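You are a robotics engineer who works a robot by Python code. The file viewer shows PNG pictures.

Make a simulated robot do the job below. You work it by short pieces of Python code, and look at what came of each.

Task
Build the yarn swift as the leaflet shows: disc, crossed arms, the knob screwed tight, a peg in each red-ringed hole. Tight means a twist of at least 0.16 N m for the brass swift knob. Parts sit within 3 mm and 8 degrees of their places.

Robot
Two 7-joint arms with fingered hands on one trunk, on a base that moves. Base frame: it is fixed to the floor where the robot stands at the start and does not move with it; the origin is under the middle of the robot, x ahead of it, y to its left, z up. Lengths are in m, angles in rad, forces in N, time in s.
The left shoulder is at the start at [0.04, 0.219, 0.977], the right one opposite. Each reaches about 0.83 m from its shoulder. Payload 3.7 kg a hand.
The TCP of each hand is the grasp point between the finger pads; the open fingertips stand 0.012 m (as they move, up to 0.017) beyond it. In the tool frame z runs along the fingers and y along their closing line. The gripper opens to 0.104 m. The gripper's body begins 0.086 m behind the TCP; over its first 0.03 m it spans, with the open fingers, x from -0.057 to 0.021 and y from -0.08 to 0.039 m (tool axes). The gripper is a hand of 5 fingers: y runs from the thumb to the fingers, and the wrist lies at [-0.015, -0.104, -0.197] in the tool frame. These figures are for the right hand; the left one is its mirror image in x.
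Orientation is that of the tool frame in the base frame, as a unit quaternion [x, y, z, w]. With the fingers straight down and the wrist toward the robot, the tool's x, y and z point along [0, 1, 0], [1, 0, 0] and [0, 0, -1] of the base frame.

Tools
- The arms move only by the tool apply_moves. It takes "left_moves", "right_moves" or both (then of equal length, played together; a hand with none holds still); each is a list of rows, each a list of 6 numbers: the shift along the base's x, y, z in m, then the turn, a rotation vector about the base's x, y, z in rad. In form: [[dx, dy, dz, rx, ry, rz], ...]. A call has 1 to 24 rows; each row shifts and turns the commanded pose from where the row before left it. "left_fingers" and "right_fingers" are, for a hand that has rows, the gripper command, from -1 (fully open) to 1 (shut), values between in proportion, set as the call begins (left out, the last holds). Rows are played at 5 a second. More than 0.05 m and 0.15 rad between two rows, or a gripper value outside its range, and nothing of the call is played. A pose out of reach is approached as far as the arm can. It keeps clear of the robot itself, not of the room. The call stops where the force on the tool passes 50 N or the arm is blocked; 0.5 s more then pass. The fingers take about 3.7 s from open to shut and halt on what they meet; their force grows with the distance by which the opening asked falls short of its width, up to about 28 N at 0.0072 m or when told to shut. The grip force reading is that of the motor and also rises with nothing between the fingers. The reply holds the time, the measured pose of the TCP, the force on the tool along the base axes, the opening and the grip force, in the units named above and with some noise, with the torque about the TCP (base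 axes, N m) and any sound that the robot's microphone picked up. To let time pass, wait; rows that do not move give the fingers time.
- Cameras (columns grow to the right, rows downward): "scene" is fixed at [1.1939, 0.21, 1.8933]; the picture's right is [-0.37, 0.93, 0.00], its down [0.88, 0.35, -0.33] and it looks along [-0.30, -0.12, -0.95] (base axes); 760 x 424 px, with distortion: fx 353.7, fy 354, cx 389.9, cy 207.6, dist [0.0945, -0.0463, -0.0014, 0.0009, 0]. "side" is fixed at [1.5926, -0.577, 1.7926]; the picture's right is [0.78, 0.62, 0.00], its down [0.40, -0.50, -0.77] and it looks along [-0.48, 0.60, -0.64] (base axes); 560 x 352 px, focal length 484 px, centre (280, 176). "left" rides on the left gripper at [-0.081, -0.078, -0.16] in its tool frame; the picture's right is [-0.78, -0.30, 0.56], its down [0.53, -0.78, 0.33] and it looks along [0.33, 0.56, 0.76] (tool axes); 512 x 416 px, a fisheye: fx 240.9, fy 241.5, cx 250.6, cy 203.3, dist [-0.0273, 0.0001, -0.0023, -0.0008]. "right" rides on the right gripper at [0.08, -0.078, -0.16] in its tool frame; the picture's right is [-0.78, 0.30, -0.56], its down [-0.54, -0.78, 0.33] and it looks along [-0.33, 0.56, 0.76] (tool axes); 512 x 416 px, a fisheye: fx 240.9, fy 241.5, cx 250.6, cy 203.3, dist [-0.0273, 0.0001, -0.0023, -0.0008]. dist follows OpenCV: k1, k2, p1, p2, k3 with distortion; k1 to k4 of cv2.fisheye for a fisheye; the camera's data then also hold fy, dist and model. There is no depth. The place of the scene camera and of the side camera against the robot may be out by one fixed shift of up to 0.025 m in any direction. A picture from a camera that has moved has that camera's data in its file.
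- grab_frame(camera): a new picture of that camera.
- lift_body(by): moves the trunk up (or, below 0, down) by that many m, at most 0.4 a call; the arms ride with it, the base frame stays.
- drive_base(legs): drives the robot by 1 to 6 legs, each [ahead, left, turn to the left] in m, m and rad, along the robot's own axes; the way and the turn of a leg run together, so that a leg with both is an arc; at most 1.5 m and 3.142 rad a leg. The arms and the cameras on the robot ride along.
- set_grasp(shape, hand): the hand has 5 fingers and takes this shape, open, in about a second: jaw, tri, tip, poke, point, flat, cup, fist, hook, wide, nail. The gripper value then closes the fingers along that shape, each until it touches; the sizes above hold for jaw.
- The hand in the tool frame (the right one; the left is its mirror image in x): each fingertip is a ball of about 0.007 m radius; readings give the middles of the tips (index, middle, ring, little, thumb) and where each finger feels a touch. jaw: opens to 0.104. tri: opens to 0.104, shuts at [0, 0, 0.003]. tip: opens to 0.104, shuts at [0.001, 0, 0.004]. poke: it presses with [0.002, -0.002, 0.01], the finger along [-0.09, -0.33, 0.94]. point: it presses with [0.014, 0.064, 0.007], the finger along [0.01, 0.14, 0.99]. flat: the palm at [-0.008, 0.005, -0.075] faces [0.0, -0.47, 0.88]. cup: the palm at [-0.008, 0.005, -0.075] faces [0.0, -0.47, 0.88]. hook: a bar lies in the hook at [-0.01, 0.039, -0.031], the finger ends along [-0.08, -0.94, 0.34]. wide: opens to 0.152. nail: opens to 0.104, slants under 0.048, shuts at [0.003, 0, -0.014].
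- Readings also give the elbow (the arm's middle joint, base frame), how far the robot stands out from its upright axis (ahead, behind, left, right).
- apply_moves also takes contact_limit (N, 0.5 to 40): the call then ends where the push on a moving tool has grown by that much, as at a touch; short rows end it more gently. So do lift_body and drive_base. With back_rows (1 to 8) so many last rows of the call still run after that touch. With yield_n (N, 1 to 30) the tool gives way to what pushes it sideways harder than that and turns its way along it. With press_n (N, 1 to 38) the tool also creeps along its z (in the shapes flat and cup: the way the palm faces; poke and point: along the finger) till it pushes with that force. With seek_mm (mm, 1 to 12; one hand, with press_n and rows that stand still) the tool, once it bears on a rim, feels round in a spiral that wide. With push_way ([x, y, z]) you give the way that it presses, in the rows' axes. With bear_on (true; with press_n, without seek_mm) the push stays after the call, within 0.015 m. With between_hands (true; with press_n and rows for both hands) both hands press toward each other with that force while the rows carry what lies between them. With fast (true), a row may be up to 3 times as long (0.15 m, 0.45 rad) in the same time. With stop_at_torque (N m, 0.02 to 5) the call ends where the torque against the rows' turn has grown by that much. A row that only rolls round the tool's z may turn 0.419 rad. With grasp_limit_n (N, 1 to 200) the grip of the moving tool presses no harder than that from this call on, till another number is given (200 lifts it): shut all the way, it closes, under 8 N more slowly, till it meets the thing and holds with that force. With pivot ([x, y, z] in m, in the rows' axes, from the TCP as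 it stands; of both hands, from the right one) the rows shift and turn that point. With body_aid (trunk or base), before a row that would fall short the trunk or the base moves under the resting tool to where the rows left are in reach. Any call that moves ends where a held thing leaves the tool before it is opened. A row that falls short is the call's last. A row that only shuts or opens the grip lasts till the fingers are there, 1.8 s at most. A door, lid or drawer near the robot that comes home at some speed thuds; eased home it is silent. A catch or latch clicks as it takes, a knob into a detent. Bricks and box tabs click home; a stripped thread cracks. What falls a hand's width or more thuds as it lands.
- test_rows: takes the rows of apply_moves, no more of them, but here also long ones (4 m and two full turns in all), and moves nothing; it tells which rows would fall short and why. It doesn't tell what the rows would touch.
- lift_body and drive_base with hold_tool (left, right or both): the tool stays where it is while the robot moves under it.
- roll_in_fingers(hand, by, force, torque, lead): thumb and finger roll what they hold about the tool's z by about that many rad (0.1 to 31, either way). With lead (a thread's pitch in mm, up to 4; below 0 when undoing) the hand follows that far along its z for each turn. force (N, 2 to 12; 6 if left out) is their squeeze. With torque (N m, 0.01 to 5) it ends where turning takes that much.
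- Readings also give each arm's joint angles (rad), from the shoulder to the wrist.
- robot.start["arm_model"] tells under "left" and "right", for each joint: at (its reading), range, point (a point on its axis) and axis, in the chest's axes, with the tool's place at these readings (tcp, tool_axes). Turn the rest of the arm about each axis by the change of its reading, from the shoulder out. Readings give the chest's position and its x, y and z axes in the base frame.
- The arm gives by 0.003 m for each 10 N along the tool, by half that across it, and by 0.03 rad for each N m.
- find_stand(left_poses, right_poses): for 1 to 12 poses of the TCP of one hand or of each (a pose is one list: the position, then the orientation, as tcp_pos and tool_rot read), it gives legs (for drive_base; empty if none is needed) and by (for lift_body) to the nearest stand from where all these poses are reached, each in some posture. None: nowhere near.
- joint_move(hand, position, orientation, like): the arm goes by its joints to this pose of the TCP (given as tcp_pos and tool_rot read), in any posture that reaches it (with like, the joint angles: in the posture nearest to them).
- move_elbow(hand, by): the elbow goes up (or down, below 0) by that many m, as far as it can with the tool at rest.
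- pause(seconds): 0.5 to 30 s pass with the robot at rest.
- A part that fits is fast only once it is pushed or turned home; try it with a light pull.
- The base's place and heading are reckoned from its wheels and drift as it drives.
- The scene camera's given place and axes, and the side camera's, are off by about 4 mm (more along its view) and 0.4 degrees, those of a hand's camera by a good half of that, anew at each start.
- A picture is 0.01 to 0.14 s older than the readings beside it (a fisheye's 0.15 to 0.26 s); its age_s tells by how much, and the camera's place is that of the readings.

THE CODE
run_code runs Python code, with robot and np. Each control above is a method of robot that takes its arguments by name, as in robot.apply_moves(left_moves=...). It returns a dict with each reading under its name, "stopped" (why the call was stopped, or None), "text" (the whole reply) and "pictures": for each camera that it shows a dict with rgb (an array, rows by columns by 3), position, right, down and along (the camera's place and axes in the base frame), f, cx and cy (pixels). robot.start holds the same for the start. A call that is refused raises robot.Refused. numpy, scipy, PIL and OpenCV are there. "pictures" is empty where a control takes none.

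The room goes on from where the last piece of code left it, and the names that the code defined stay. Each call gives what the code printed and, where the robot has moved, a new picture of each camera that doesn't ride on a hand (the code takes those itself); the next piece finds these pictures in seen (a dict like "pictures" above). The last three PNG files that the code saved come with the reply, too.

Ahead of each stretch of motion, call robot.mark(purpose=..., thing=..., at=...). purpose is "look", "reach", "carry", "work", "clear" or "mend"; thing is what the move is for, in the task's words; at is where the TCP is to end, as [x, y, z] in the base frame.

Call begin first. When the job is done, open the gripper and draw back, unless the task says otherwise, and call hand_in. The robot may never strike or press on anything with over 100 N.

Request:
begin()

```text
The code runs in /workdir/runs/start0.
t: 0.0
left_tcp_pos: [0.4624, 0.2415, 1.1427]
left_tool_rot: [0.708, 0.706, -0.001, -0.001]
left_wrist_force: [0.2, 0.8, -1.4]
left_wrist_torque: [0.01, -0.01, -0.04]
left_grip_width: 0.1036
left_grip_force: 0.0
left_shape: jaw
left_fingertips: [[-0.0058, 0.0578, 0.0025], [0.0114, 0.0584, 0.0048], [0.0282, 0.0595, 0.0], [0.0432, 0.0564, -0.0202], [0.0005, -0.0595, 0.0015]]
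left_joint angles: [2.094, 0.698, -1.033, 1.449, 1.408, -2.011, 0.688]
left_elbow: [0.2544, 0.4097, 1.1142]
right_tcp_pos: [0.5665, -0.1381, 1.1502]
right_tool_rot: [0.707, 0.707, 0.0, 0.0]
right_wrist_force: [-0.5, -0.3, -0.4]
right_wrist_torque: [-0.01, 0.0, 0.03]
right_grip_width: 0.1038
right_grip_force: 0.1
right_shape: jaw
right_fingertips: [[0.006, 0.0581, 0.0034], [-0.011, 0.0581, 0.0043], [-0.0273, 0.0592, -0.0006], [-0.0429, 0.0567, -0.0184], [0.0, -0.0587, 0.0026]]
right_joint angles: [2.121, 0.291, -1.157, 0.92, -1.885, 1.817, -2.573]
right_elbow: [0.2998, -0.2956, 1.1441]
trunk travel left (down, up): [-0.213, 0.258]
robot x, y, heading: [0.0012, 0.0001, -0.002]
stands out: [0.643, 0.431, 0.489, 0.37]
chest position: [0.0015, 0.0007, 0.9768]
chest axes: [[1.0, 0.0, -0.0017], [0.0, 1.0, -0.0007], [0.0017, 0.0007, 1.0]]
at 0 s; pictures: scene, side
```

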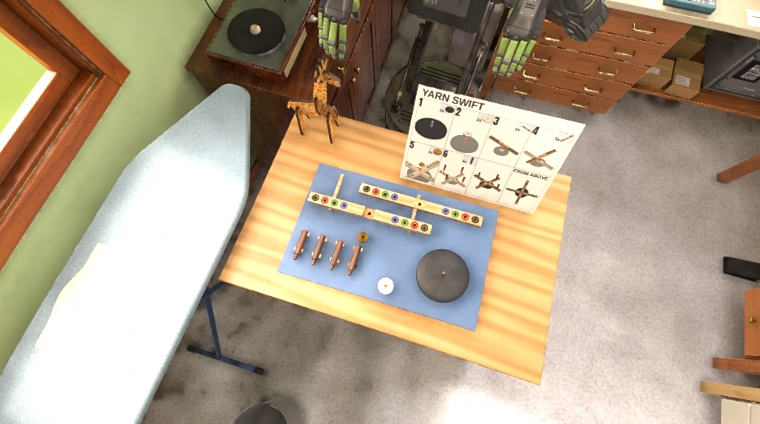

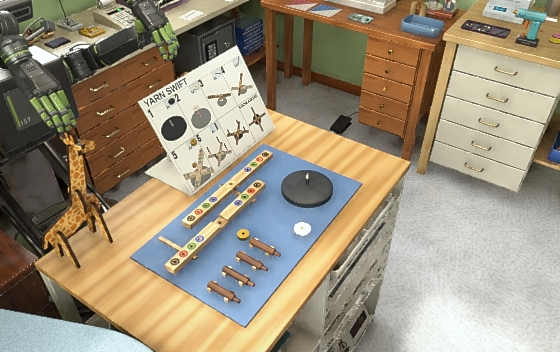

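```python
from PIL import Image
import cv2
print(robot.start.keys())
P=robot.start['pictures']
for k,v in P.items():
    print(k,{a:b for a,b in v.items() if a!='rgb'})
def crop(img,x0,y0,x1,y1,s,name):
    im=Image.fromarray(img[y0:y1,x0:x1]).resize(((x1-x0)*s,(y1-y0)*s),Image.LANCZOS); im.save(name)
crop(P['scene']['rgb'],395,80,595,220,6,'a.png')
crop(P['scene']['rgb'],270,155,510,335,5,'b.png')
crop(P['side']['rgb'],120,40,380,335,4,'c.png')
print(robot.start['arm_model'])
```

```text
dict_keys(['stopped', 'text', 't', 'left_tcp_pos', 'left_tool_rot', 'left_wrist_force', 'left_wrist_torque', 'left_grip_width', 'left_grip_force', 'left_shape', 'left_fingertips', 'left_joint angles', 'left_elbow', 'right_tcp_pos', 'right_tool_rot', 'right_wrist_force', 'right_wrist_torque', 'right_grip_width', 'right_grip_force', 'right_shape', 'right_fingertips', 'right_joint angles', 'right_elbow', 'trunk travel left (down, up)', 'robot x, y, heading', 'stands out', 'chest position', 'chest axes', 'pictures', 'arm_model'])
scene {'position': array([1.1939, 0.21  , 1.8933]), 'right': array([-0.3692,  0.9294,  0.    ]), 'down': array([ 0.8788,  0.3491, -0.3253]), 'along': array([-0.3023, -0.1201, -0.9456]), 'f': 353.7, 'cx': 389.9, 'cy': 207.6, 'fy': 354.0, 'dist': array([ 0.0945, -0.0463, -0.0014,  0.0009,  0.    ]), 'model': 'radial', 'age_s': 0.036}
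right {'position': array([ 0.4887, -0.0576,  1.3085]), 'right': array([ 0.2975, -0.7766,  0.5553]), 'down': array([-0.7773, -0.5348, -0.3314]), 'along': array([ 0.5543, -0.333 , -0.7628]), 'f': 240.9, 'cx': 250.6, 'cy': 203.3, 'fy': 241.5, 'dist': array([-0.0273,  0.0001, -0.0023, -0.0008]), 'model': 'fisheye', 'age_s': 0.187}
left {'position': array([0.3836, 0.1612, 1.3025]), 'right': array([-0.2968, -0.7754, -0.5574]), 'down': array([-0.776 ,  0.536 , -0.3325]), 'along': array([ 0.5566,  0.3339, -0.7607]), 'f': 240.9, 'cx': 250.6, 'cy': 203.3, 'fy': 241.5, 'dist': array([-0.0273,  0.0001, -0.0023, -0.0008]), 'model': 'fisheye', 'age_s': 0.166}
side {'position': array([ 1.5926, -0.577 ,  1.7926]), 'right': array([0.7812, 0.6243, 0.    ]), 'down': array([ 0.3997, -0.5002, -0.7682]), 'along': array([-0.4796,  0.6001, -0.6403]), 'f': 483.6, 'cx': 280.0, 'cy': 176.0, 'age_s': 0.018}
{'left': {'at': [2.09492, 0.69761, -1.03323, 1.44845, 1.40813, -2.01132, 0.68749], 'range': [[-1.15192, 2.96706], [-0.40143, 2.56563], [-2.56563, 2.56563], [0.03491, 2.51327], [-2.86234, 2.86234], [-2.00713, 2.00713], [-3.00197, 3.00197]], 'point': [[0.0383, 0.15, 0.0008], [0.0383, 0.2185, 0.0008], [0.1014, 0.2796, 0.0374], [0.253, 0.409, 0.1373], [0.2937, 0.3695, 0.2145], [0.3533, 0.2549, 0.3661], [0.3865, 0.2549, 0.3222]], 'axis': [[0.0, -1.0, -0.0007], [-0.502, -0.0006, 0.8649], [-0.6628, -0.6422, -0.3851], [0.7157, -0.392, -0.5781], [-0.2996, 0.5754, -0.761], [-0.5067, -0.7718, -0.3841], [-0.6035, -0.0006, 0.7974]], 'slides': [False, False, False, False, False, False, False], 'tcp': [0.4582, 0.2401, 0.169], 'tool_axes': [[0.0009, 1.0, 0.0014], [1.0, -0.0009, 0.0021], [0.0021, 0.0014, -1.0]]}, 'right': {'at': [2.12092, 0.29217, -1.15663, 0.92014, -1.88478, 1.81636, -2.57209], 'range': [[-1.15192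, 2.96706], [-0.40143, 2.56563], [-2.56563, 2.56563], [0.03491, 2.51327], [-2.86234, 2.86234], [-2.00713, 2.00713], [-3.00197, 3.00197]], 'point': [[0.0383, -0.1513, 0.0006], [0.0383, -0.2198, 0.0005], [0.1159, -0.2472, 0.0483], [0.2973, -0.2937, 0.1693], [0.3574, -0.26, 0.2359], [0.4579, -0.1559, 0.3727], [0.491, -0.1559, 0.3288]], 'axis': [[0.0, -1.0, -0.0007], [0.5243, 0.0006, -0.8515], [0.8154, -0.2884, 0.5019], [-0.5787, -0.3858, 0.7185], [0.5048, 0.5226, 0.6871], [-0.4305, 0.8423, -0.3243], [0.603, 0.0011, -0.7977]], 'slides': [False, False, False, False, False, False, False], 'tcp': [0.5626, -0.1407, 0.1756], 'tool_axes': [[-0.0005, 1.0, 0.001], [1.0, 0.0005, 0.0015], [0.0015, 0.001, -1.0]]}}
at 0 s; pictures: a.png, b.png, c.png
```

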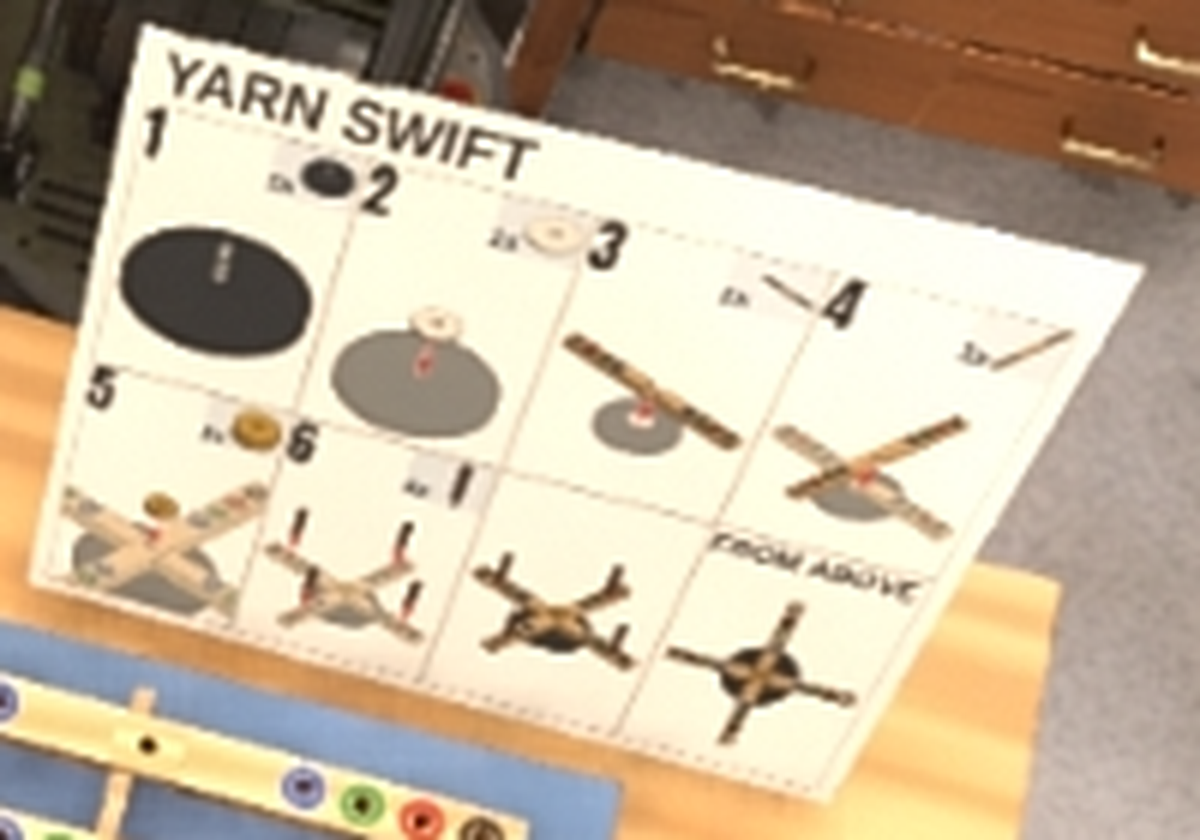

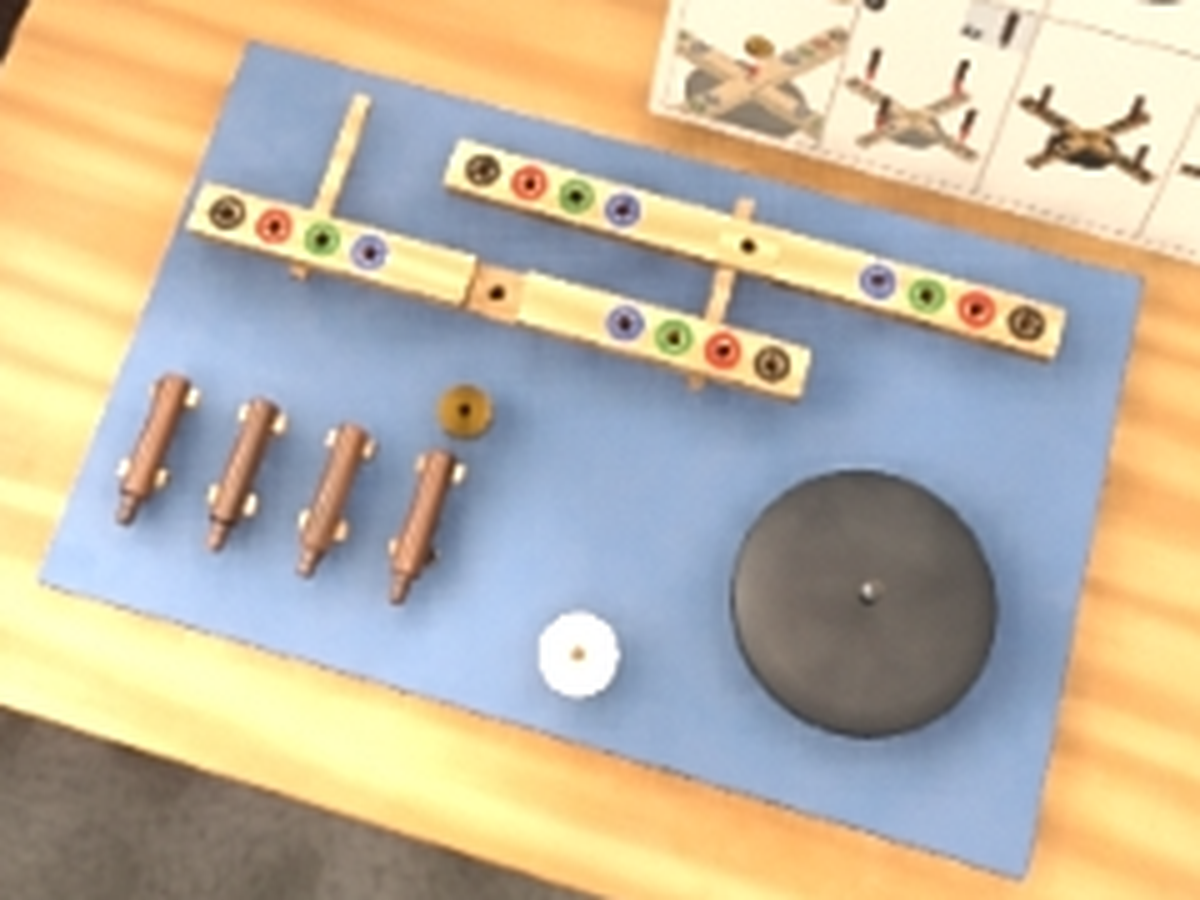

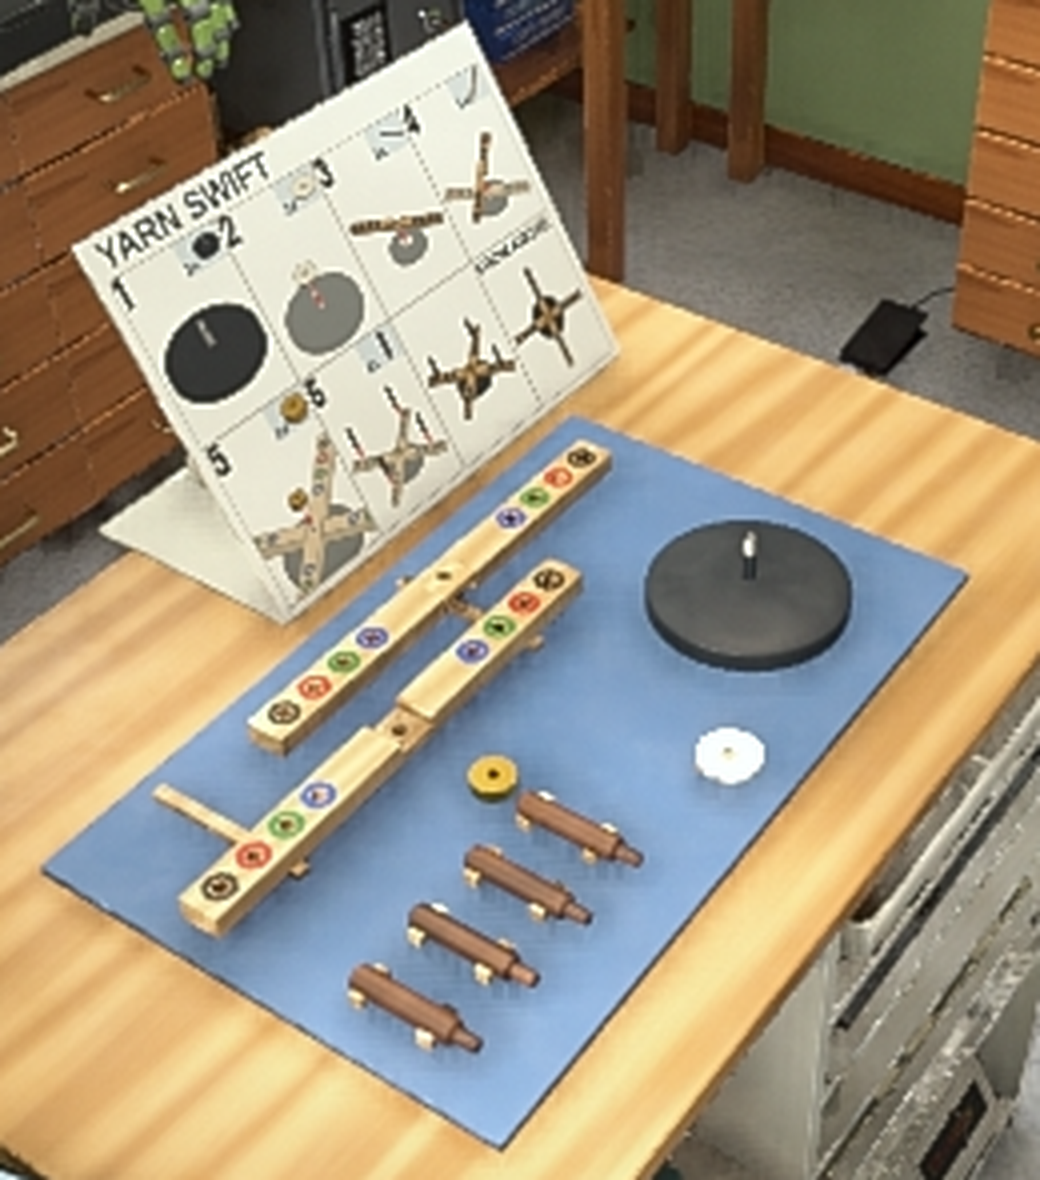

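```python
from scipy.spatial.transform import Rotation as Rot
from scipy.optimize import least_squares
np.set_printoptions(precision=4,suppress=True,linewidth=160)
def Kof(c): return np.array([[c['f'],0,c['cx']],[0,c.get('fy',c['f']),c['cy']],[0,0,1.]])
def Rof(c): return np.array([c['right'],c['down'],c['along']],float)
def proj(c,X):
    X=np.atleast_2d(np.array(X,float)); Y=(X-np.array(c['position']))@Rof(c).T
    K=Kof(c); m=c.get('model')
    if m=='fisheye':
        r=np.hypot(Y[:,0],Y[:,1]); th=np.arctan2(r,Y[:,2]); k=c['dist']
        td=th*(1+k[0]*th**2+k[1]*th**4+k[2]*th**6+k[3]*th**8)
        x=Y[:,0]/np.maximum(r,1e-12)*td; y=Y[:,1]/np.maximum(r,1e-12)*td
    else:
        x=Y[:,0]/Y[:,2]; y=Y[:,1]/Y[:,2]
        if 'dist' in c:
            k1,k2,p1,p2,k3=c['dist']; r2=x*x+y*y; f=1+k1*r2+k2*r2**2+k3*r2**3
            x,y=x*f+2*p1*x*y+p2*(r2+2*x*x), y*f+p1*(r2+2*y*y)+2*p2*x*y
    return np.stack([K[0,0]*x+K[0,2],K[1,1]*y+K[1,2]],1)
def ray(c,uv):
    K=Kof(c); m=c.get('model'); x=(uv[0]-K[0,2])/K[0,0]; y=(uv[1]-K[1,2])/K[1,1]
    if m=='fisheye':
        td=np.hypot(x,y); th=td; k=c['dist']
        for _ in range(20):
            f=th*(1+k[0]*th**2+k[1]*th**4+k[2]*th**6+k[3]*th**8)-td
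            df=1+3*k[0]*th**2+5*k[1]*th**4+7*k[2]*th**6+9*k[3]*th**8; th-=f/df
        d=np.array([x/max(td,1e-12)*np.sin(th),y/max(td,1e-12)*np.sin(th),np.cos(th)])
    else:
        if 'dist' in c:
            p=cv2.undistortPoints(np.array([[uv]],float),K,np.array(c['dist'],float))[0,0]; x,y=p
        d=np.array([x,y,1.])
    d=Rof(c).T@d; return np.array(c['position'],float),d/np.linalg.norm(d)
def onz(c,uv,z):
    o,d=ray(c,uv); return o+d*(z-o[2])/d[2]
def tri(obs):
    A=np.zeros((3,3));b=np.zeros(3);R=[ray(c,uv) for c,uv in obs]
    for o,d in R:
        M=np.eye(3)-np.outer(d,d);A+=M;b+=M@o
    X=np.linalg.solve(A,b)
    return X,[np.linalg.norm(np.cross(X-o,d)) for o,d in R]
def grab(cam,n=1):
    ims=[]
    for i in range(n):
        r=robot.grab_frame(camera=cam); c=r['pictures'][cam]; ims.append(c['rgb'].astype(float))
    c=dict(c); c['rgb']=np.clip(np.mean(ims,0)+.5,0,255).astype(np.uint8); c['r']={k:v for k,v in r.items() if k!='pictures'}
    return c
def zoom(c,x0,y0,x1,y1,s,name,pts=None,grid=10):
    img=c['rgb'] if isinstance(c,dict) else c
    x0=max(0,int(x0));y0=max(0,int(y0));x1=min(img.shape[1],int(x1));y1=min(img.shape[0],int(y1))
    im=cv2.resize(img[y0:y1,x0:x1],None,fx=s,fy=s,interpolation=cv2.INTER_CUBIC).copy()
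    if grid:
        for x in range((x0//grid+1)*grid,x1,grid):
            X=int((x-x0+.5)*s); cv2.line(im,(X,0),(X,8),(255,0,255),1)
            if grid*s>=35 or x%(2*grid)==0: cv2.putText(im,str(x),(X-12,20),0,.38,(255,0,255),1)
        for y in range((y0//grid+1)*grid,y1,grid):
            Y=int((y-y0+.5)*s); cv2.line(im,(0,Y),(8,Y),(255,0,255),1); cv2.putText(im,str(y),(10,Y+4),0,.38,(255,0,255),1)
    if pts is not None:
        for p in pts:
            cv2.circle(im,(int(round((p[0]-x0+.5)*s)),int(round((p[1]-y0+.5)*s))),1,(0,255,0) if len(p)<3 else p[2],-1)
    if name: Image.fromarray(im).save(name)
    return im
S0=grab('scene',8); D0=grab('side',8); L0=grab('left',4); R0=grab('right',4)
print(S0['r']['t'],R0['r']['t'])
zoom(L0,0,0,512,416,2,'a.png',grid=20); zoom(R0,0,0,512,416,2,'b.png',grid=20); zoom(S0,270,155,510,335,5,'c.png');
```

```text
Traceback (most recent call last):
  File "code2", line 63, in <module>
    print(S0['r']['t'],R0['r']['t'])
          ~~~~~~~^^^^^
KeyError: 't'
at 0 s; pictures: none, as the robot has not moved
```

```python
print(S0['r'])
zoom(L0,0,0,512,416,2,'a.png',grid=20); zoom(R0,0,0,512,416,2,'b.png',grid=20); zoom(S0,270,155,510,335,5,'c.png');
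```

```text
{'stopped': None, 'text': 'taken', 'taken': ''}
at 0 s; pictures: a.png, b.png, c.png
```

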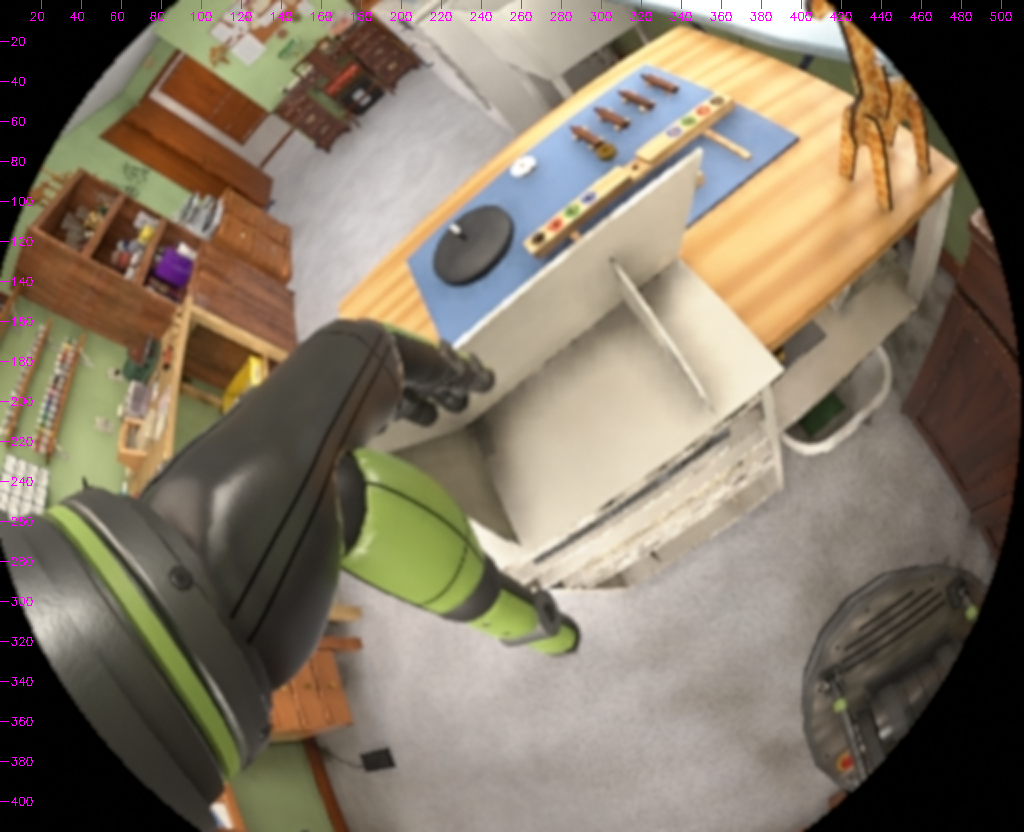

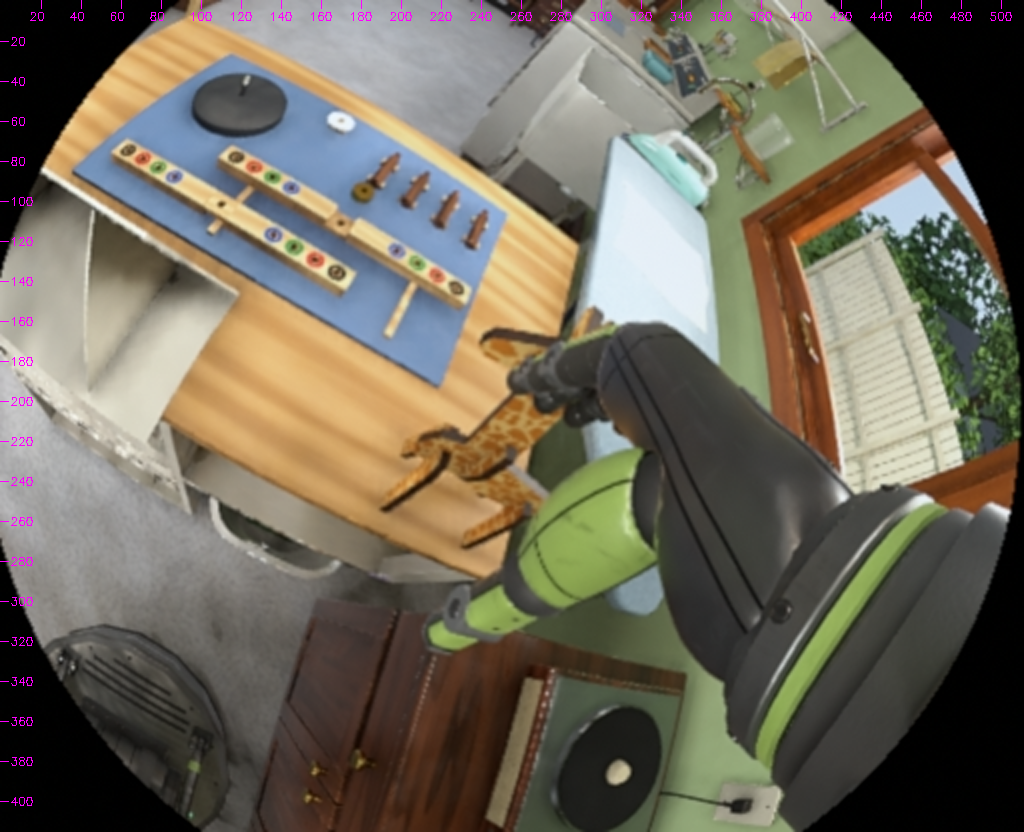

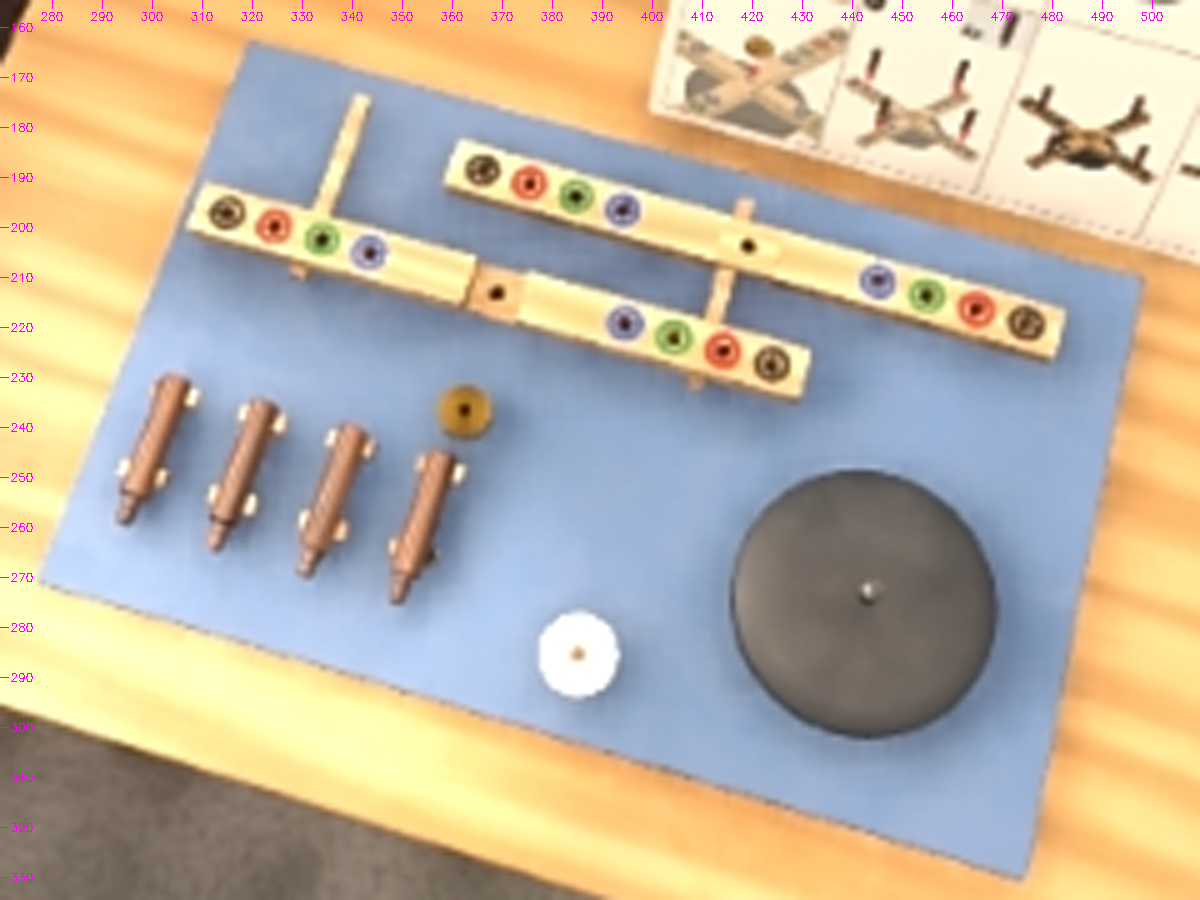

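```python
zoom(D0,120,135,380,335,5,'a.png'); zoom(R0,30,20,270,200,5,'b.png'); zoom(L0,190,20,410,180,5,'c.png');
```

```text
at 0 s; pictures: a.png, b.png, c.png
```

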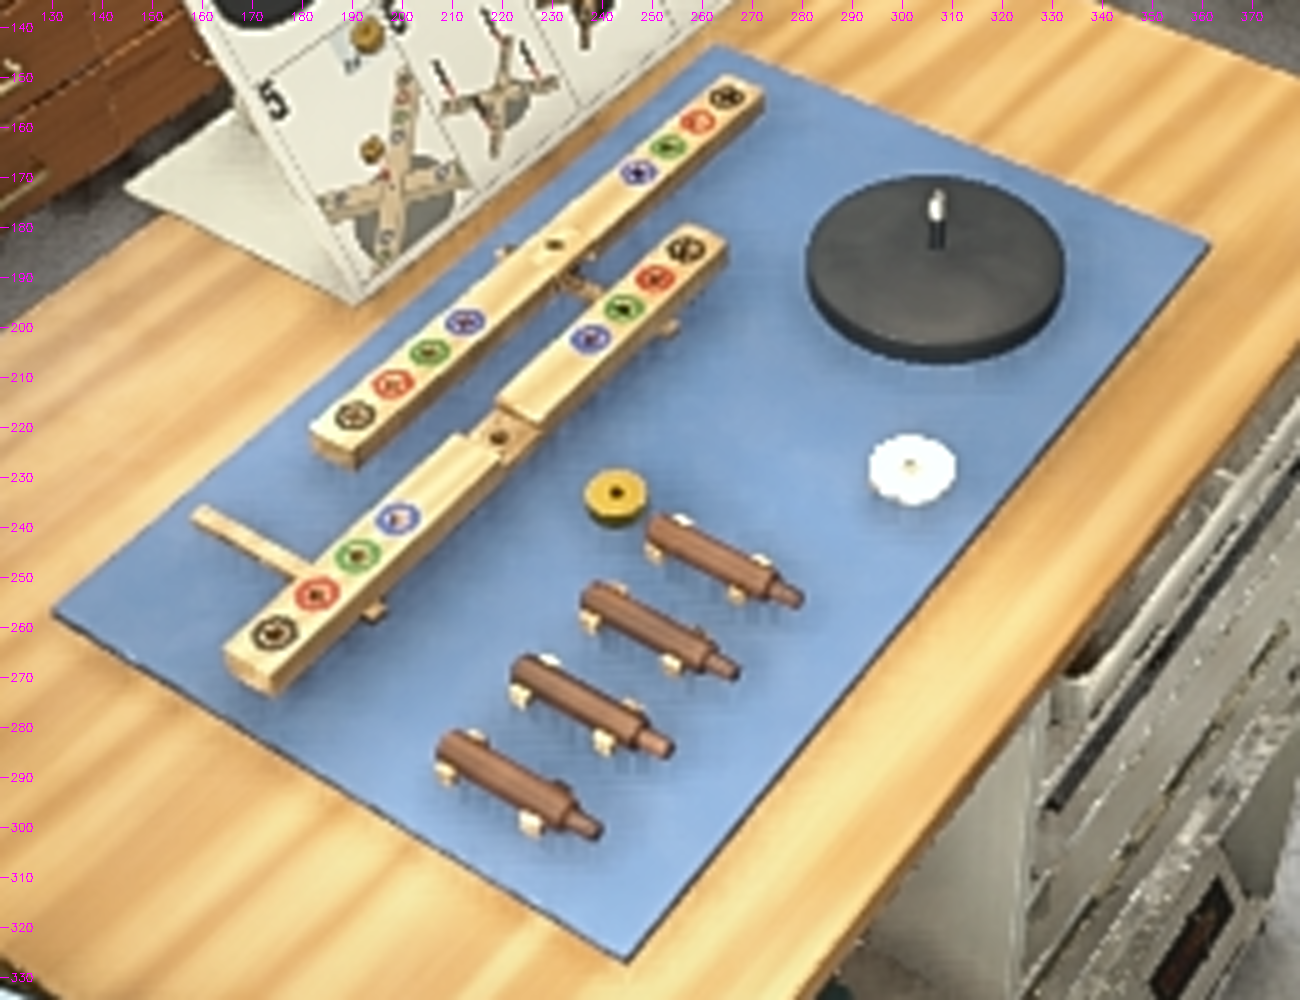

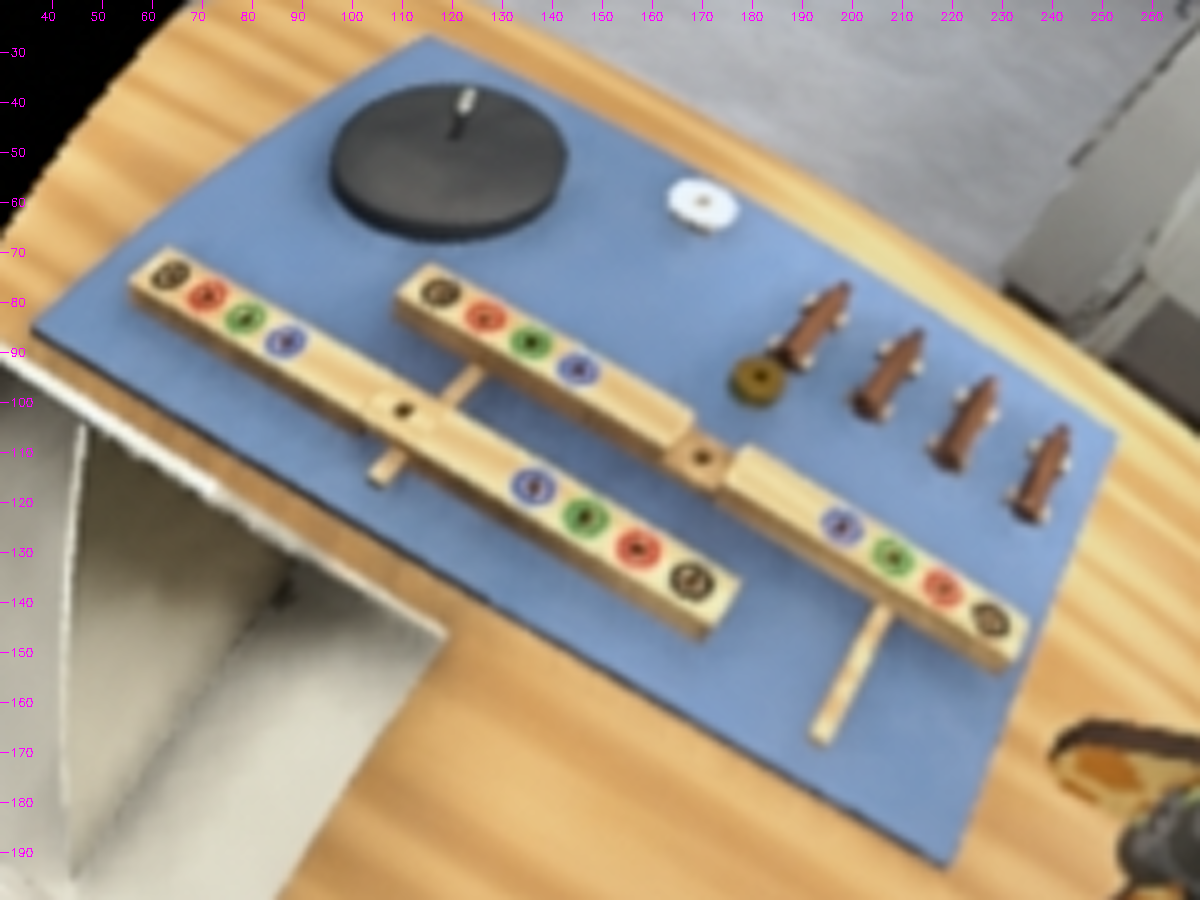

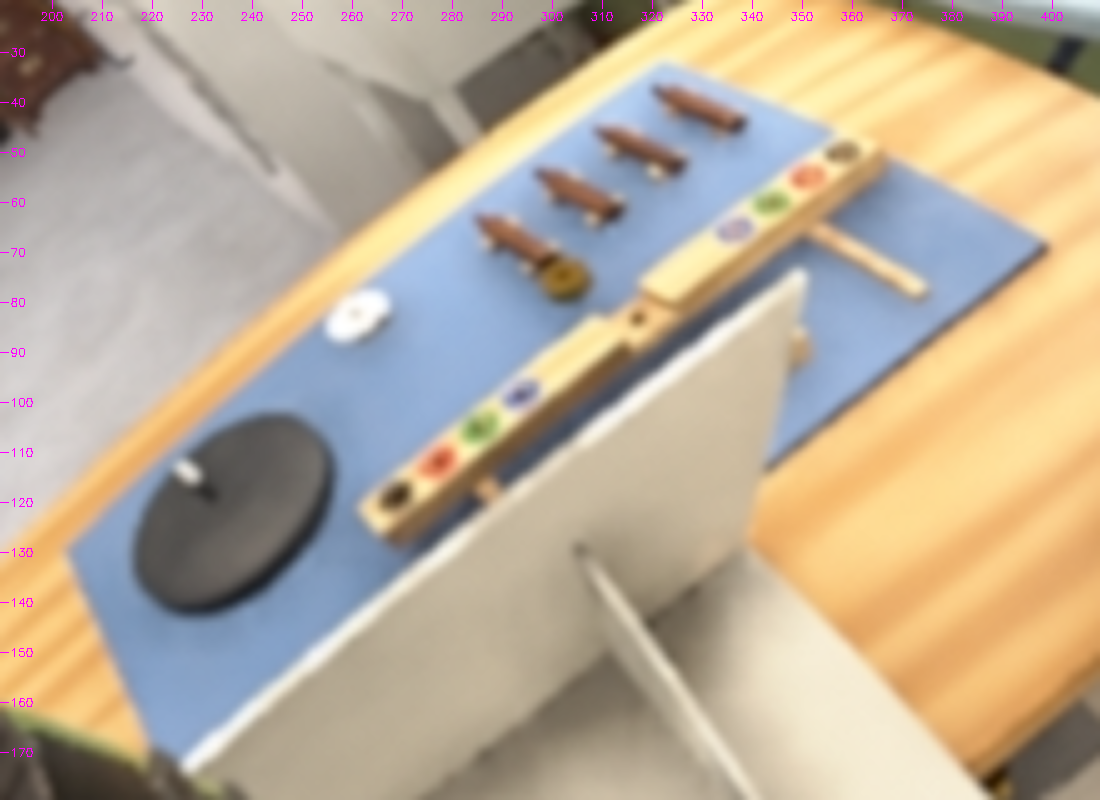

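```python
def Z(x0,y0,s): return lambda X,Y:(x0+X/s-.5,y0+Y/s-.5)
names=['Ak-','Ar-','Ag-','Ab-','Ac','Ab+','Ag+','Ar+','Ak+','Bk-','Br-','Bg-','Bb-','Bc','Bb+','Bg+','Br+','Bk+','knob','disc','m0','m1','m2','m3']
sc=[(227,213),(273,226),(322,239),(370,253),(497,293),(625,323),(674,337),(722,351),(771,364),(482,170),(529,183),(576,196),(623,209),(748,245),(878,281),(927,295),(976,309),(1025,323),(464,410),(578,654),(250,41),(1142,277),(1026,879),(41,580)]
sd=[(274,633),(316,594),(357,555),(398,519),(499,438),(591,339),(623,309),(655,278),(686,249),(354,415),(393,384),(429,353),(465,322),(554,244),(638,173),(668,147),(698,122),(727,97),(617,492),(911,466),(52,611),(717,43),(1211,243),(627,960)]
rr=[(990,620),(942,588),(893,557),(842,526),(703,457),(578,370),(531,343),(485,317),(440,293),(691,581),(638,549),(585,517),(533,487),(404,410),(285,342),(245,319),(207,296),(170,275),(760,376),(703,202),(947,868),(32,328),(428,35),(1118,435)]
ll=[(843,152),(807,177),(771,203),(734,230),(638,318),(521,394),(479,428),(438,462),(397,496)]+[None]*9+[(563,274),(355,314),(1047,245),None,(67,551),(664,61)]
cams0=[S0,D0,R0,L0]; Zs=[Z(270,155,5),Z(120,135,5),Z(30,20,5),Z(190,20,5)]
OBS0=[[None if p is None else z(*p) for p in l] for l,z in zip([sc,sd,rr,ll],Zs)]
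def adj(c,dp,dr):
    c=dict(c); R=Rot.from_rotvec(dr).as_matrix(); c['position']=np.array(c['position'])+dp
    for k in('right','down','along'): c[k]=R@np.array(c[k])
    return c
X0=np.array([tri([(c,o[i]) for c,o in zip(cams0,OBS0) if o[i] is not None])[0] for i in range(len(names))])
def f(p):
    sh=p[:3]; cp=p[3:27].reshape(4,6); X=p[27:].reshape(-1,3); r=[sh/.015]
    for j,(c,o) in enumerate(zip(cams0,OBS0)):
        cc=adj(c,cp[j,:3]+(sh if j<2 else 0),cp[j,3:]); k=1 if j<2 else .55
        r+= [cp[j,:3]/(.004*k),cp[j,3:]/(.006*k)]
        idx=[i for i in range(len(names)) if o[i] is not None]
        r.append(((proj(cc,X[idx])-np.array([o[i] for i in idx]))/.3).ravel())
    return np.concatenate(r)
s=least_squares(f,np.r_[np.zeros(27),X0.ravel()],loss='soft_l1'); p=s.x
print(s.cost,p[:3],p[3:27].reshape(4,6))
X=p[27:].reshape(-1,3)
for n,x,x0 in zip(names,X,X0): print(n,x,x0)
cp=p[3:27].reshape(4,6)
Sc=adj(S0,cp[0,:3]+p[:3],cp[0,3:]); Dc=adj(D0,cp[1,:3]+p[:3],cp[1,3:]); Rc=adj(R0,cp[2,:3],cp[2,3:]); Lc=adj(L0,cp[3,:3],cp[3,3:])
PT=dict(zip(names,X))
zoom(S0,0,0,760,424,2,'a.png',grid=20); zoom(D0,0,0,560,352,3,'b.png',grid=20);
```

```text
16.6808170688686 [-0.006   0.0079 -0.0108] [[-0.0012  0.0008 -0.0014 -0.0001 -0.0047 -0.0096]
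 [ 0.0008 -0.0003  0.0007  0.0011 -0.0072 -0.002 ]
 [-0.0003 -0.0003  0.0028  0.0002  0.0004  0.001 ]
 [ 0.0004  0.0002 -0.0021  0.001   0.0043  0.0008]]
Ak- [ 0.9188 -0.1296  0.8744] [ 0.9174 -0.1348  0.8802]
Ar- [ 0.9166 -0.0999  0.8746] [ 0.9149 -0.105   0.8805]
Ag- [ 0.9138 -0.0698  0.8748] [ 0.9117 -0.0748  0.8808]
Ab- [ 0.9116 -0.0396  0.8742] [ 0.9092 -0.0447  0.8804]
Ac [0.9048 0.0395 0.8652] [0.9017 0.0343 0.8719]
Ab+ [0.8977 0.1198 0.8742] [0.894  0.1143 0.8813]
Ag+ [0.8951 0.1497 0.8741] [0.8913 0.1441 0.8812]
Ar+ [0.8925 0.1795 0.8744] [0.8885 0.1737 0.8816]
Ak+ [0.8897 0.2091 0.8745] [0.8856 0.2032 0.8819]
Bk- [0.8348 0.0018 0.8676] [ 0.8314 -0.0055  0.8756]
Br- [0.8328 0.0318 0.867 ] [0.8292 0.0244 0.8752]
Bg- [0.8305 0.0618 0.867 ] [0.8266 0.0542 0.8753]
Bb- [0.828  0.0919 0.8669] [0.824  0.084  0.8753]
Bc [0.8222 0.171  0.8674] [0.818  0.1626 0.8762]
Bb+ [0.8159 0.2514 0.8667] [0.8115 0.2425 0.8755]
Bg+ [0.8137 0.2813 0.8667] [0.8093 0.2723 0.8756]
Br+ [0.8118 0.3113 0.8671] [0.8074 0.3021 0.8759]
Bk+ [0.8096 0.3414 0.8673] [0.8052 0.332  0.8762]
knob [0.9789 0.0494 0.8647] [0.9761 0.0444 0.8707]
disc [1.0851 0.1633 0.8613] [1.0822 0.1586 0.8668]
m0 [ 0.7994 -0.1752  0.845 ] [ 0.7979 -0.1807  0.8517]
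m1 [0.7494 0.4008 0.8467] [0.7457 0.3901 0.8572]
m2 [1.1068 0.4328 0.8475] [1.1029 0.4275 0.8534]
m3 [ 1.1571 -0.1435  0.8468] [ 1.1565 -0.1481  0.8519]
at 0 s; pictures: a.png, b.png
```

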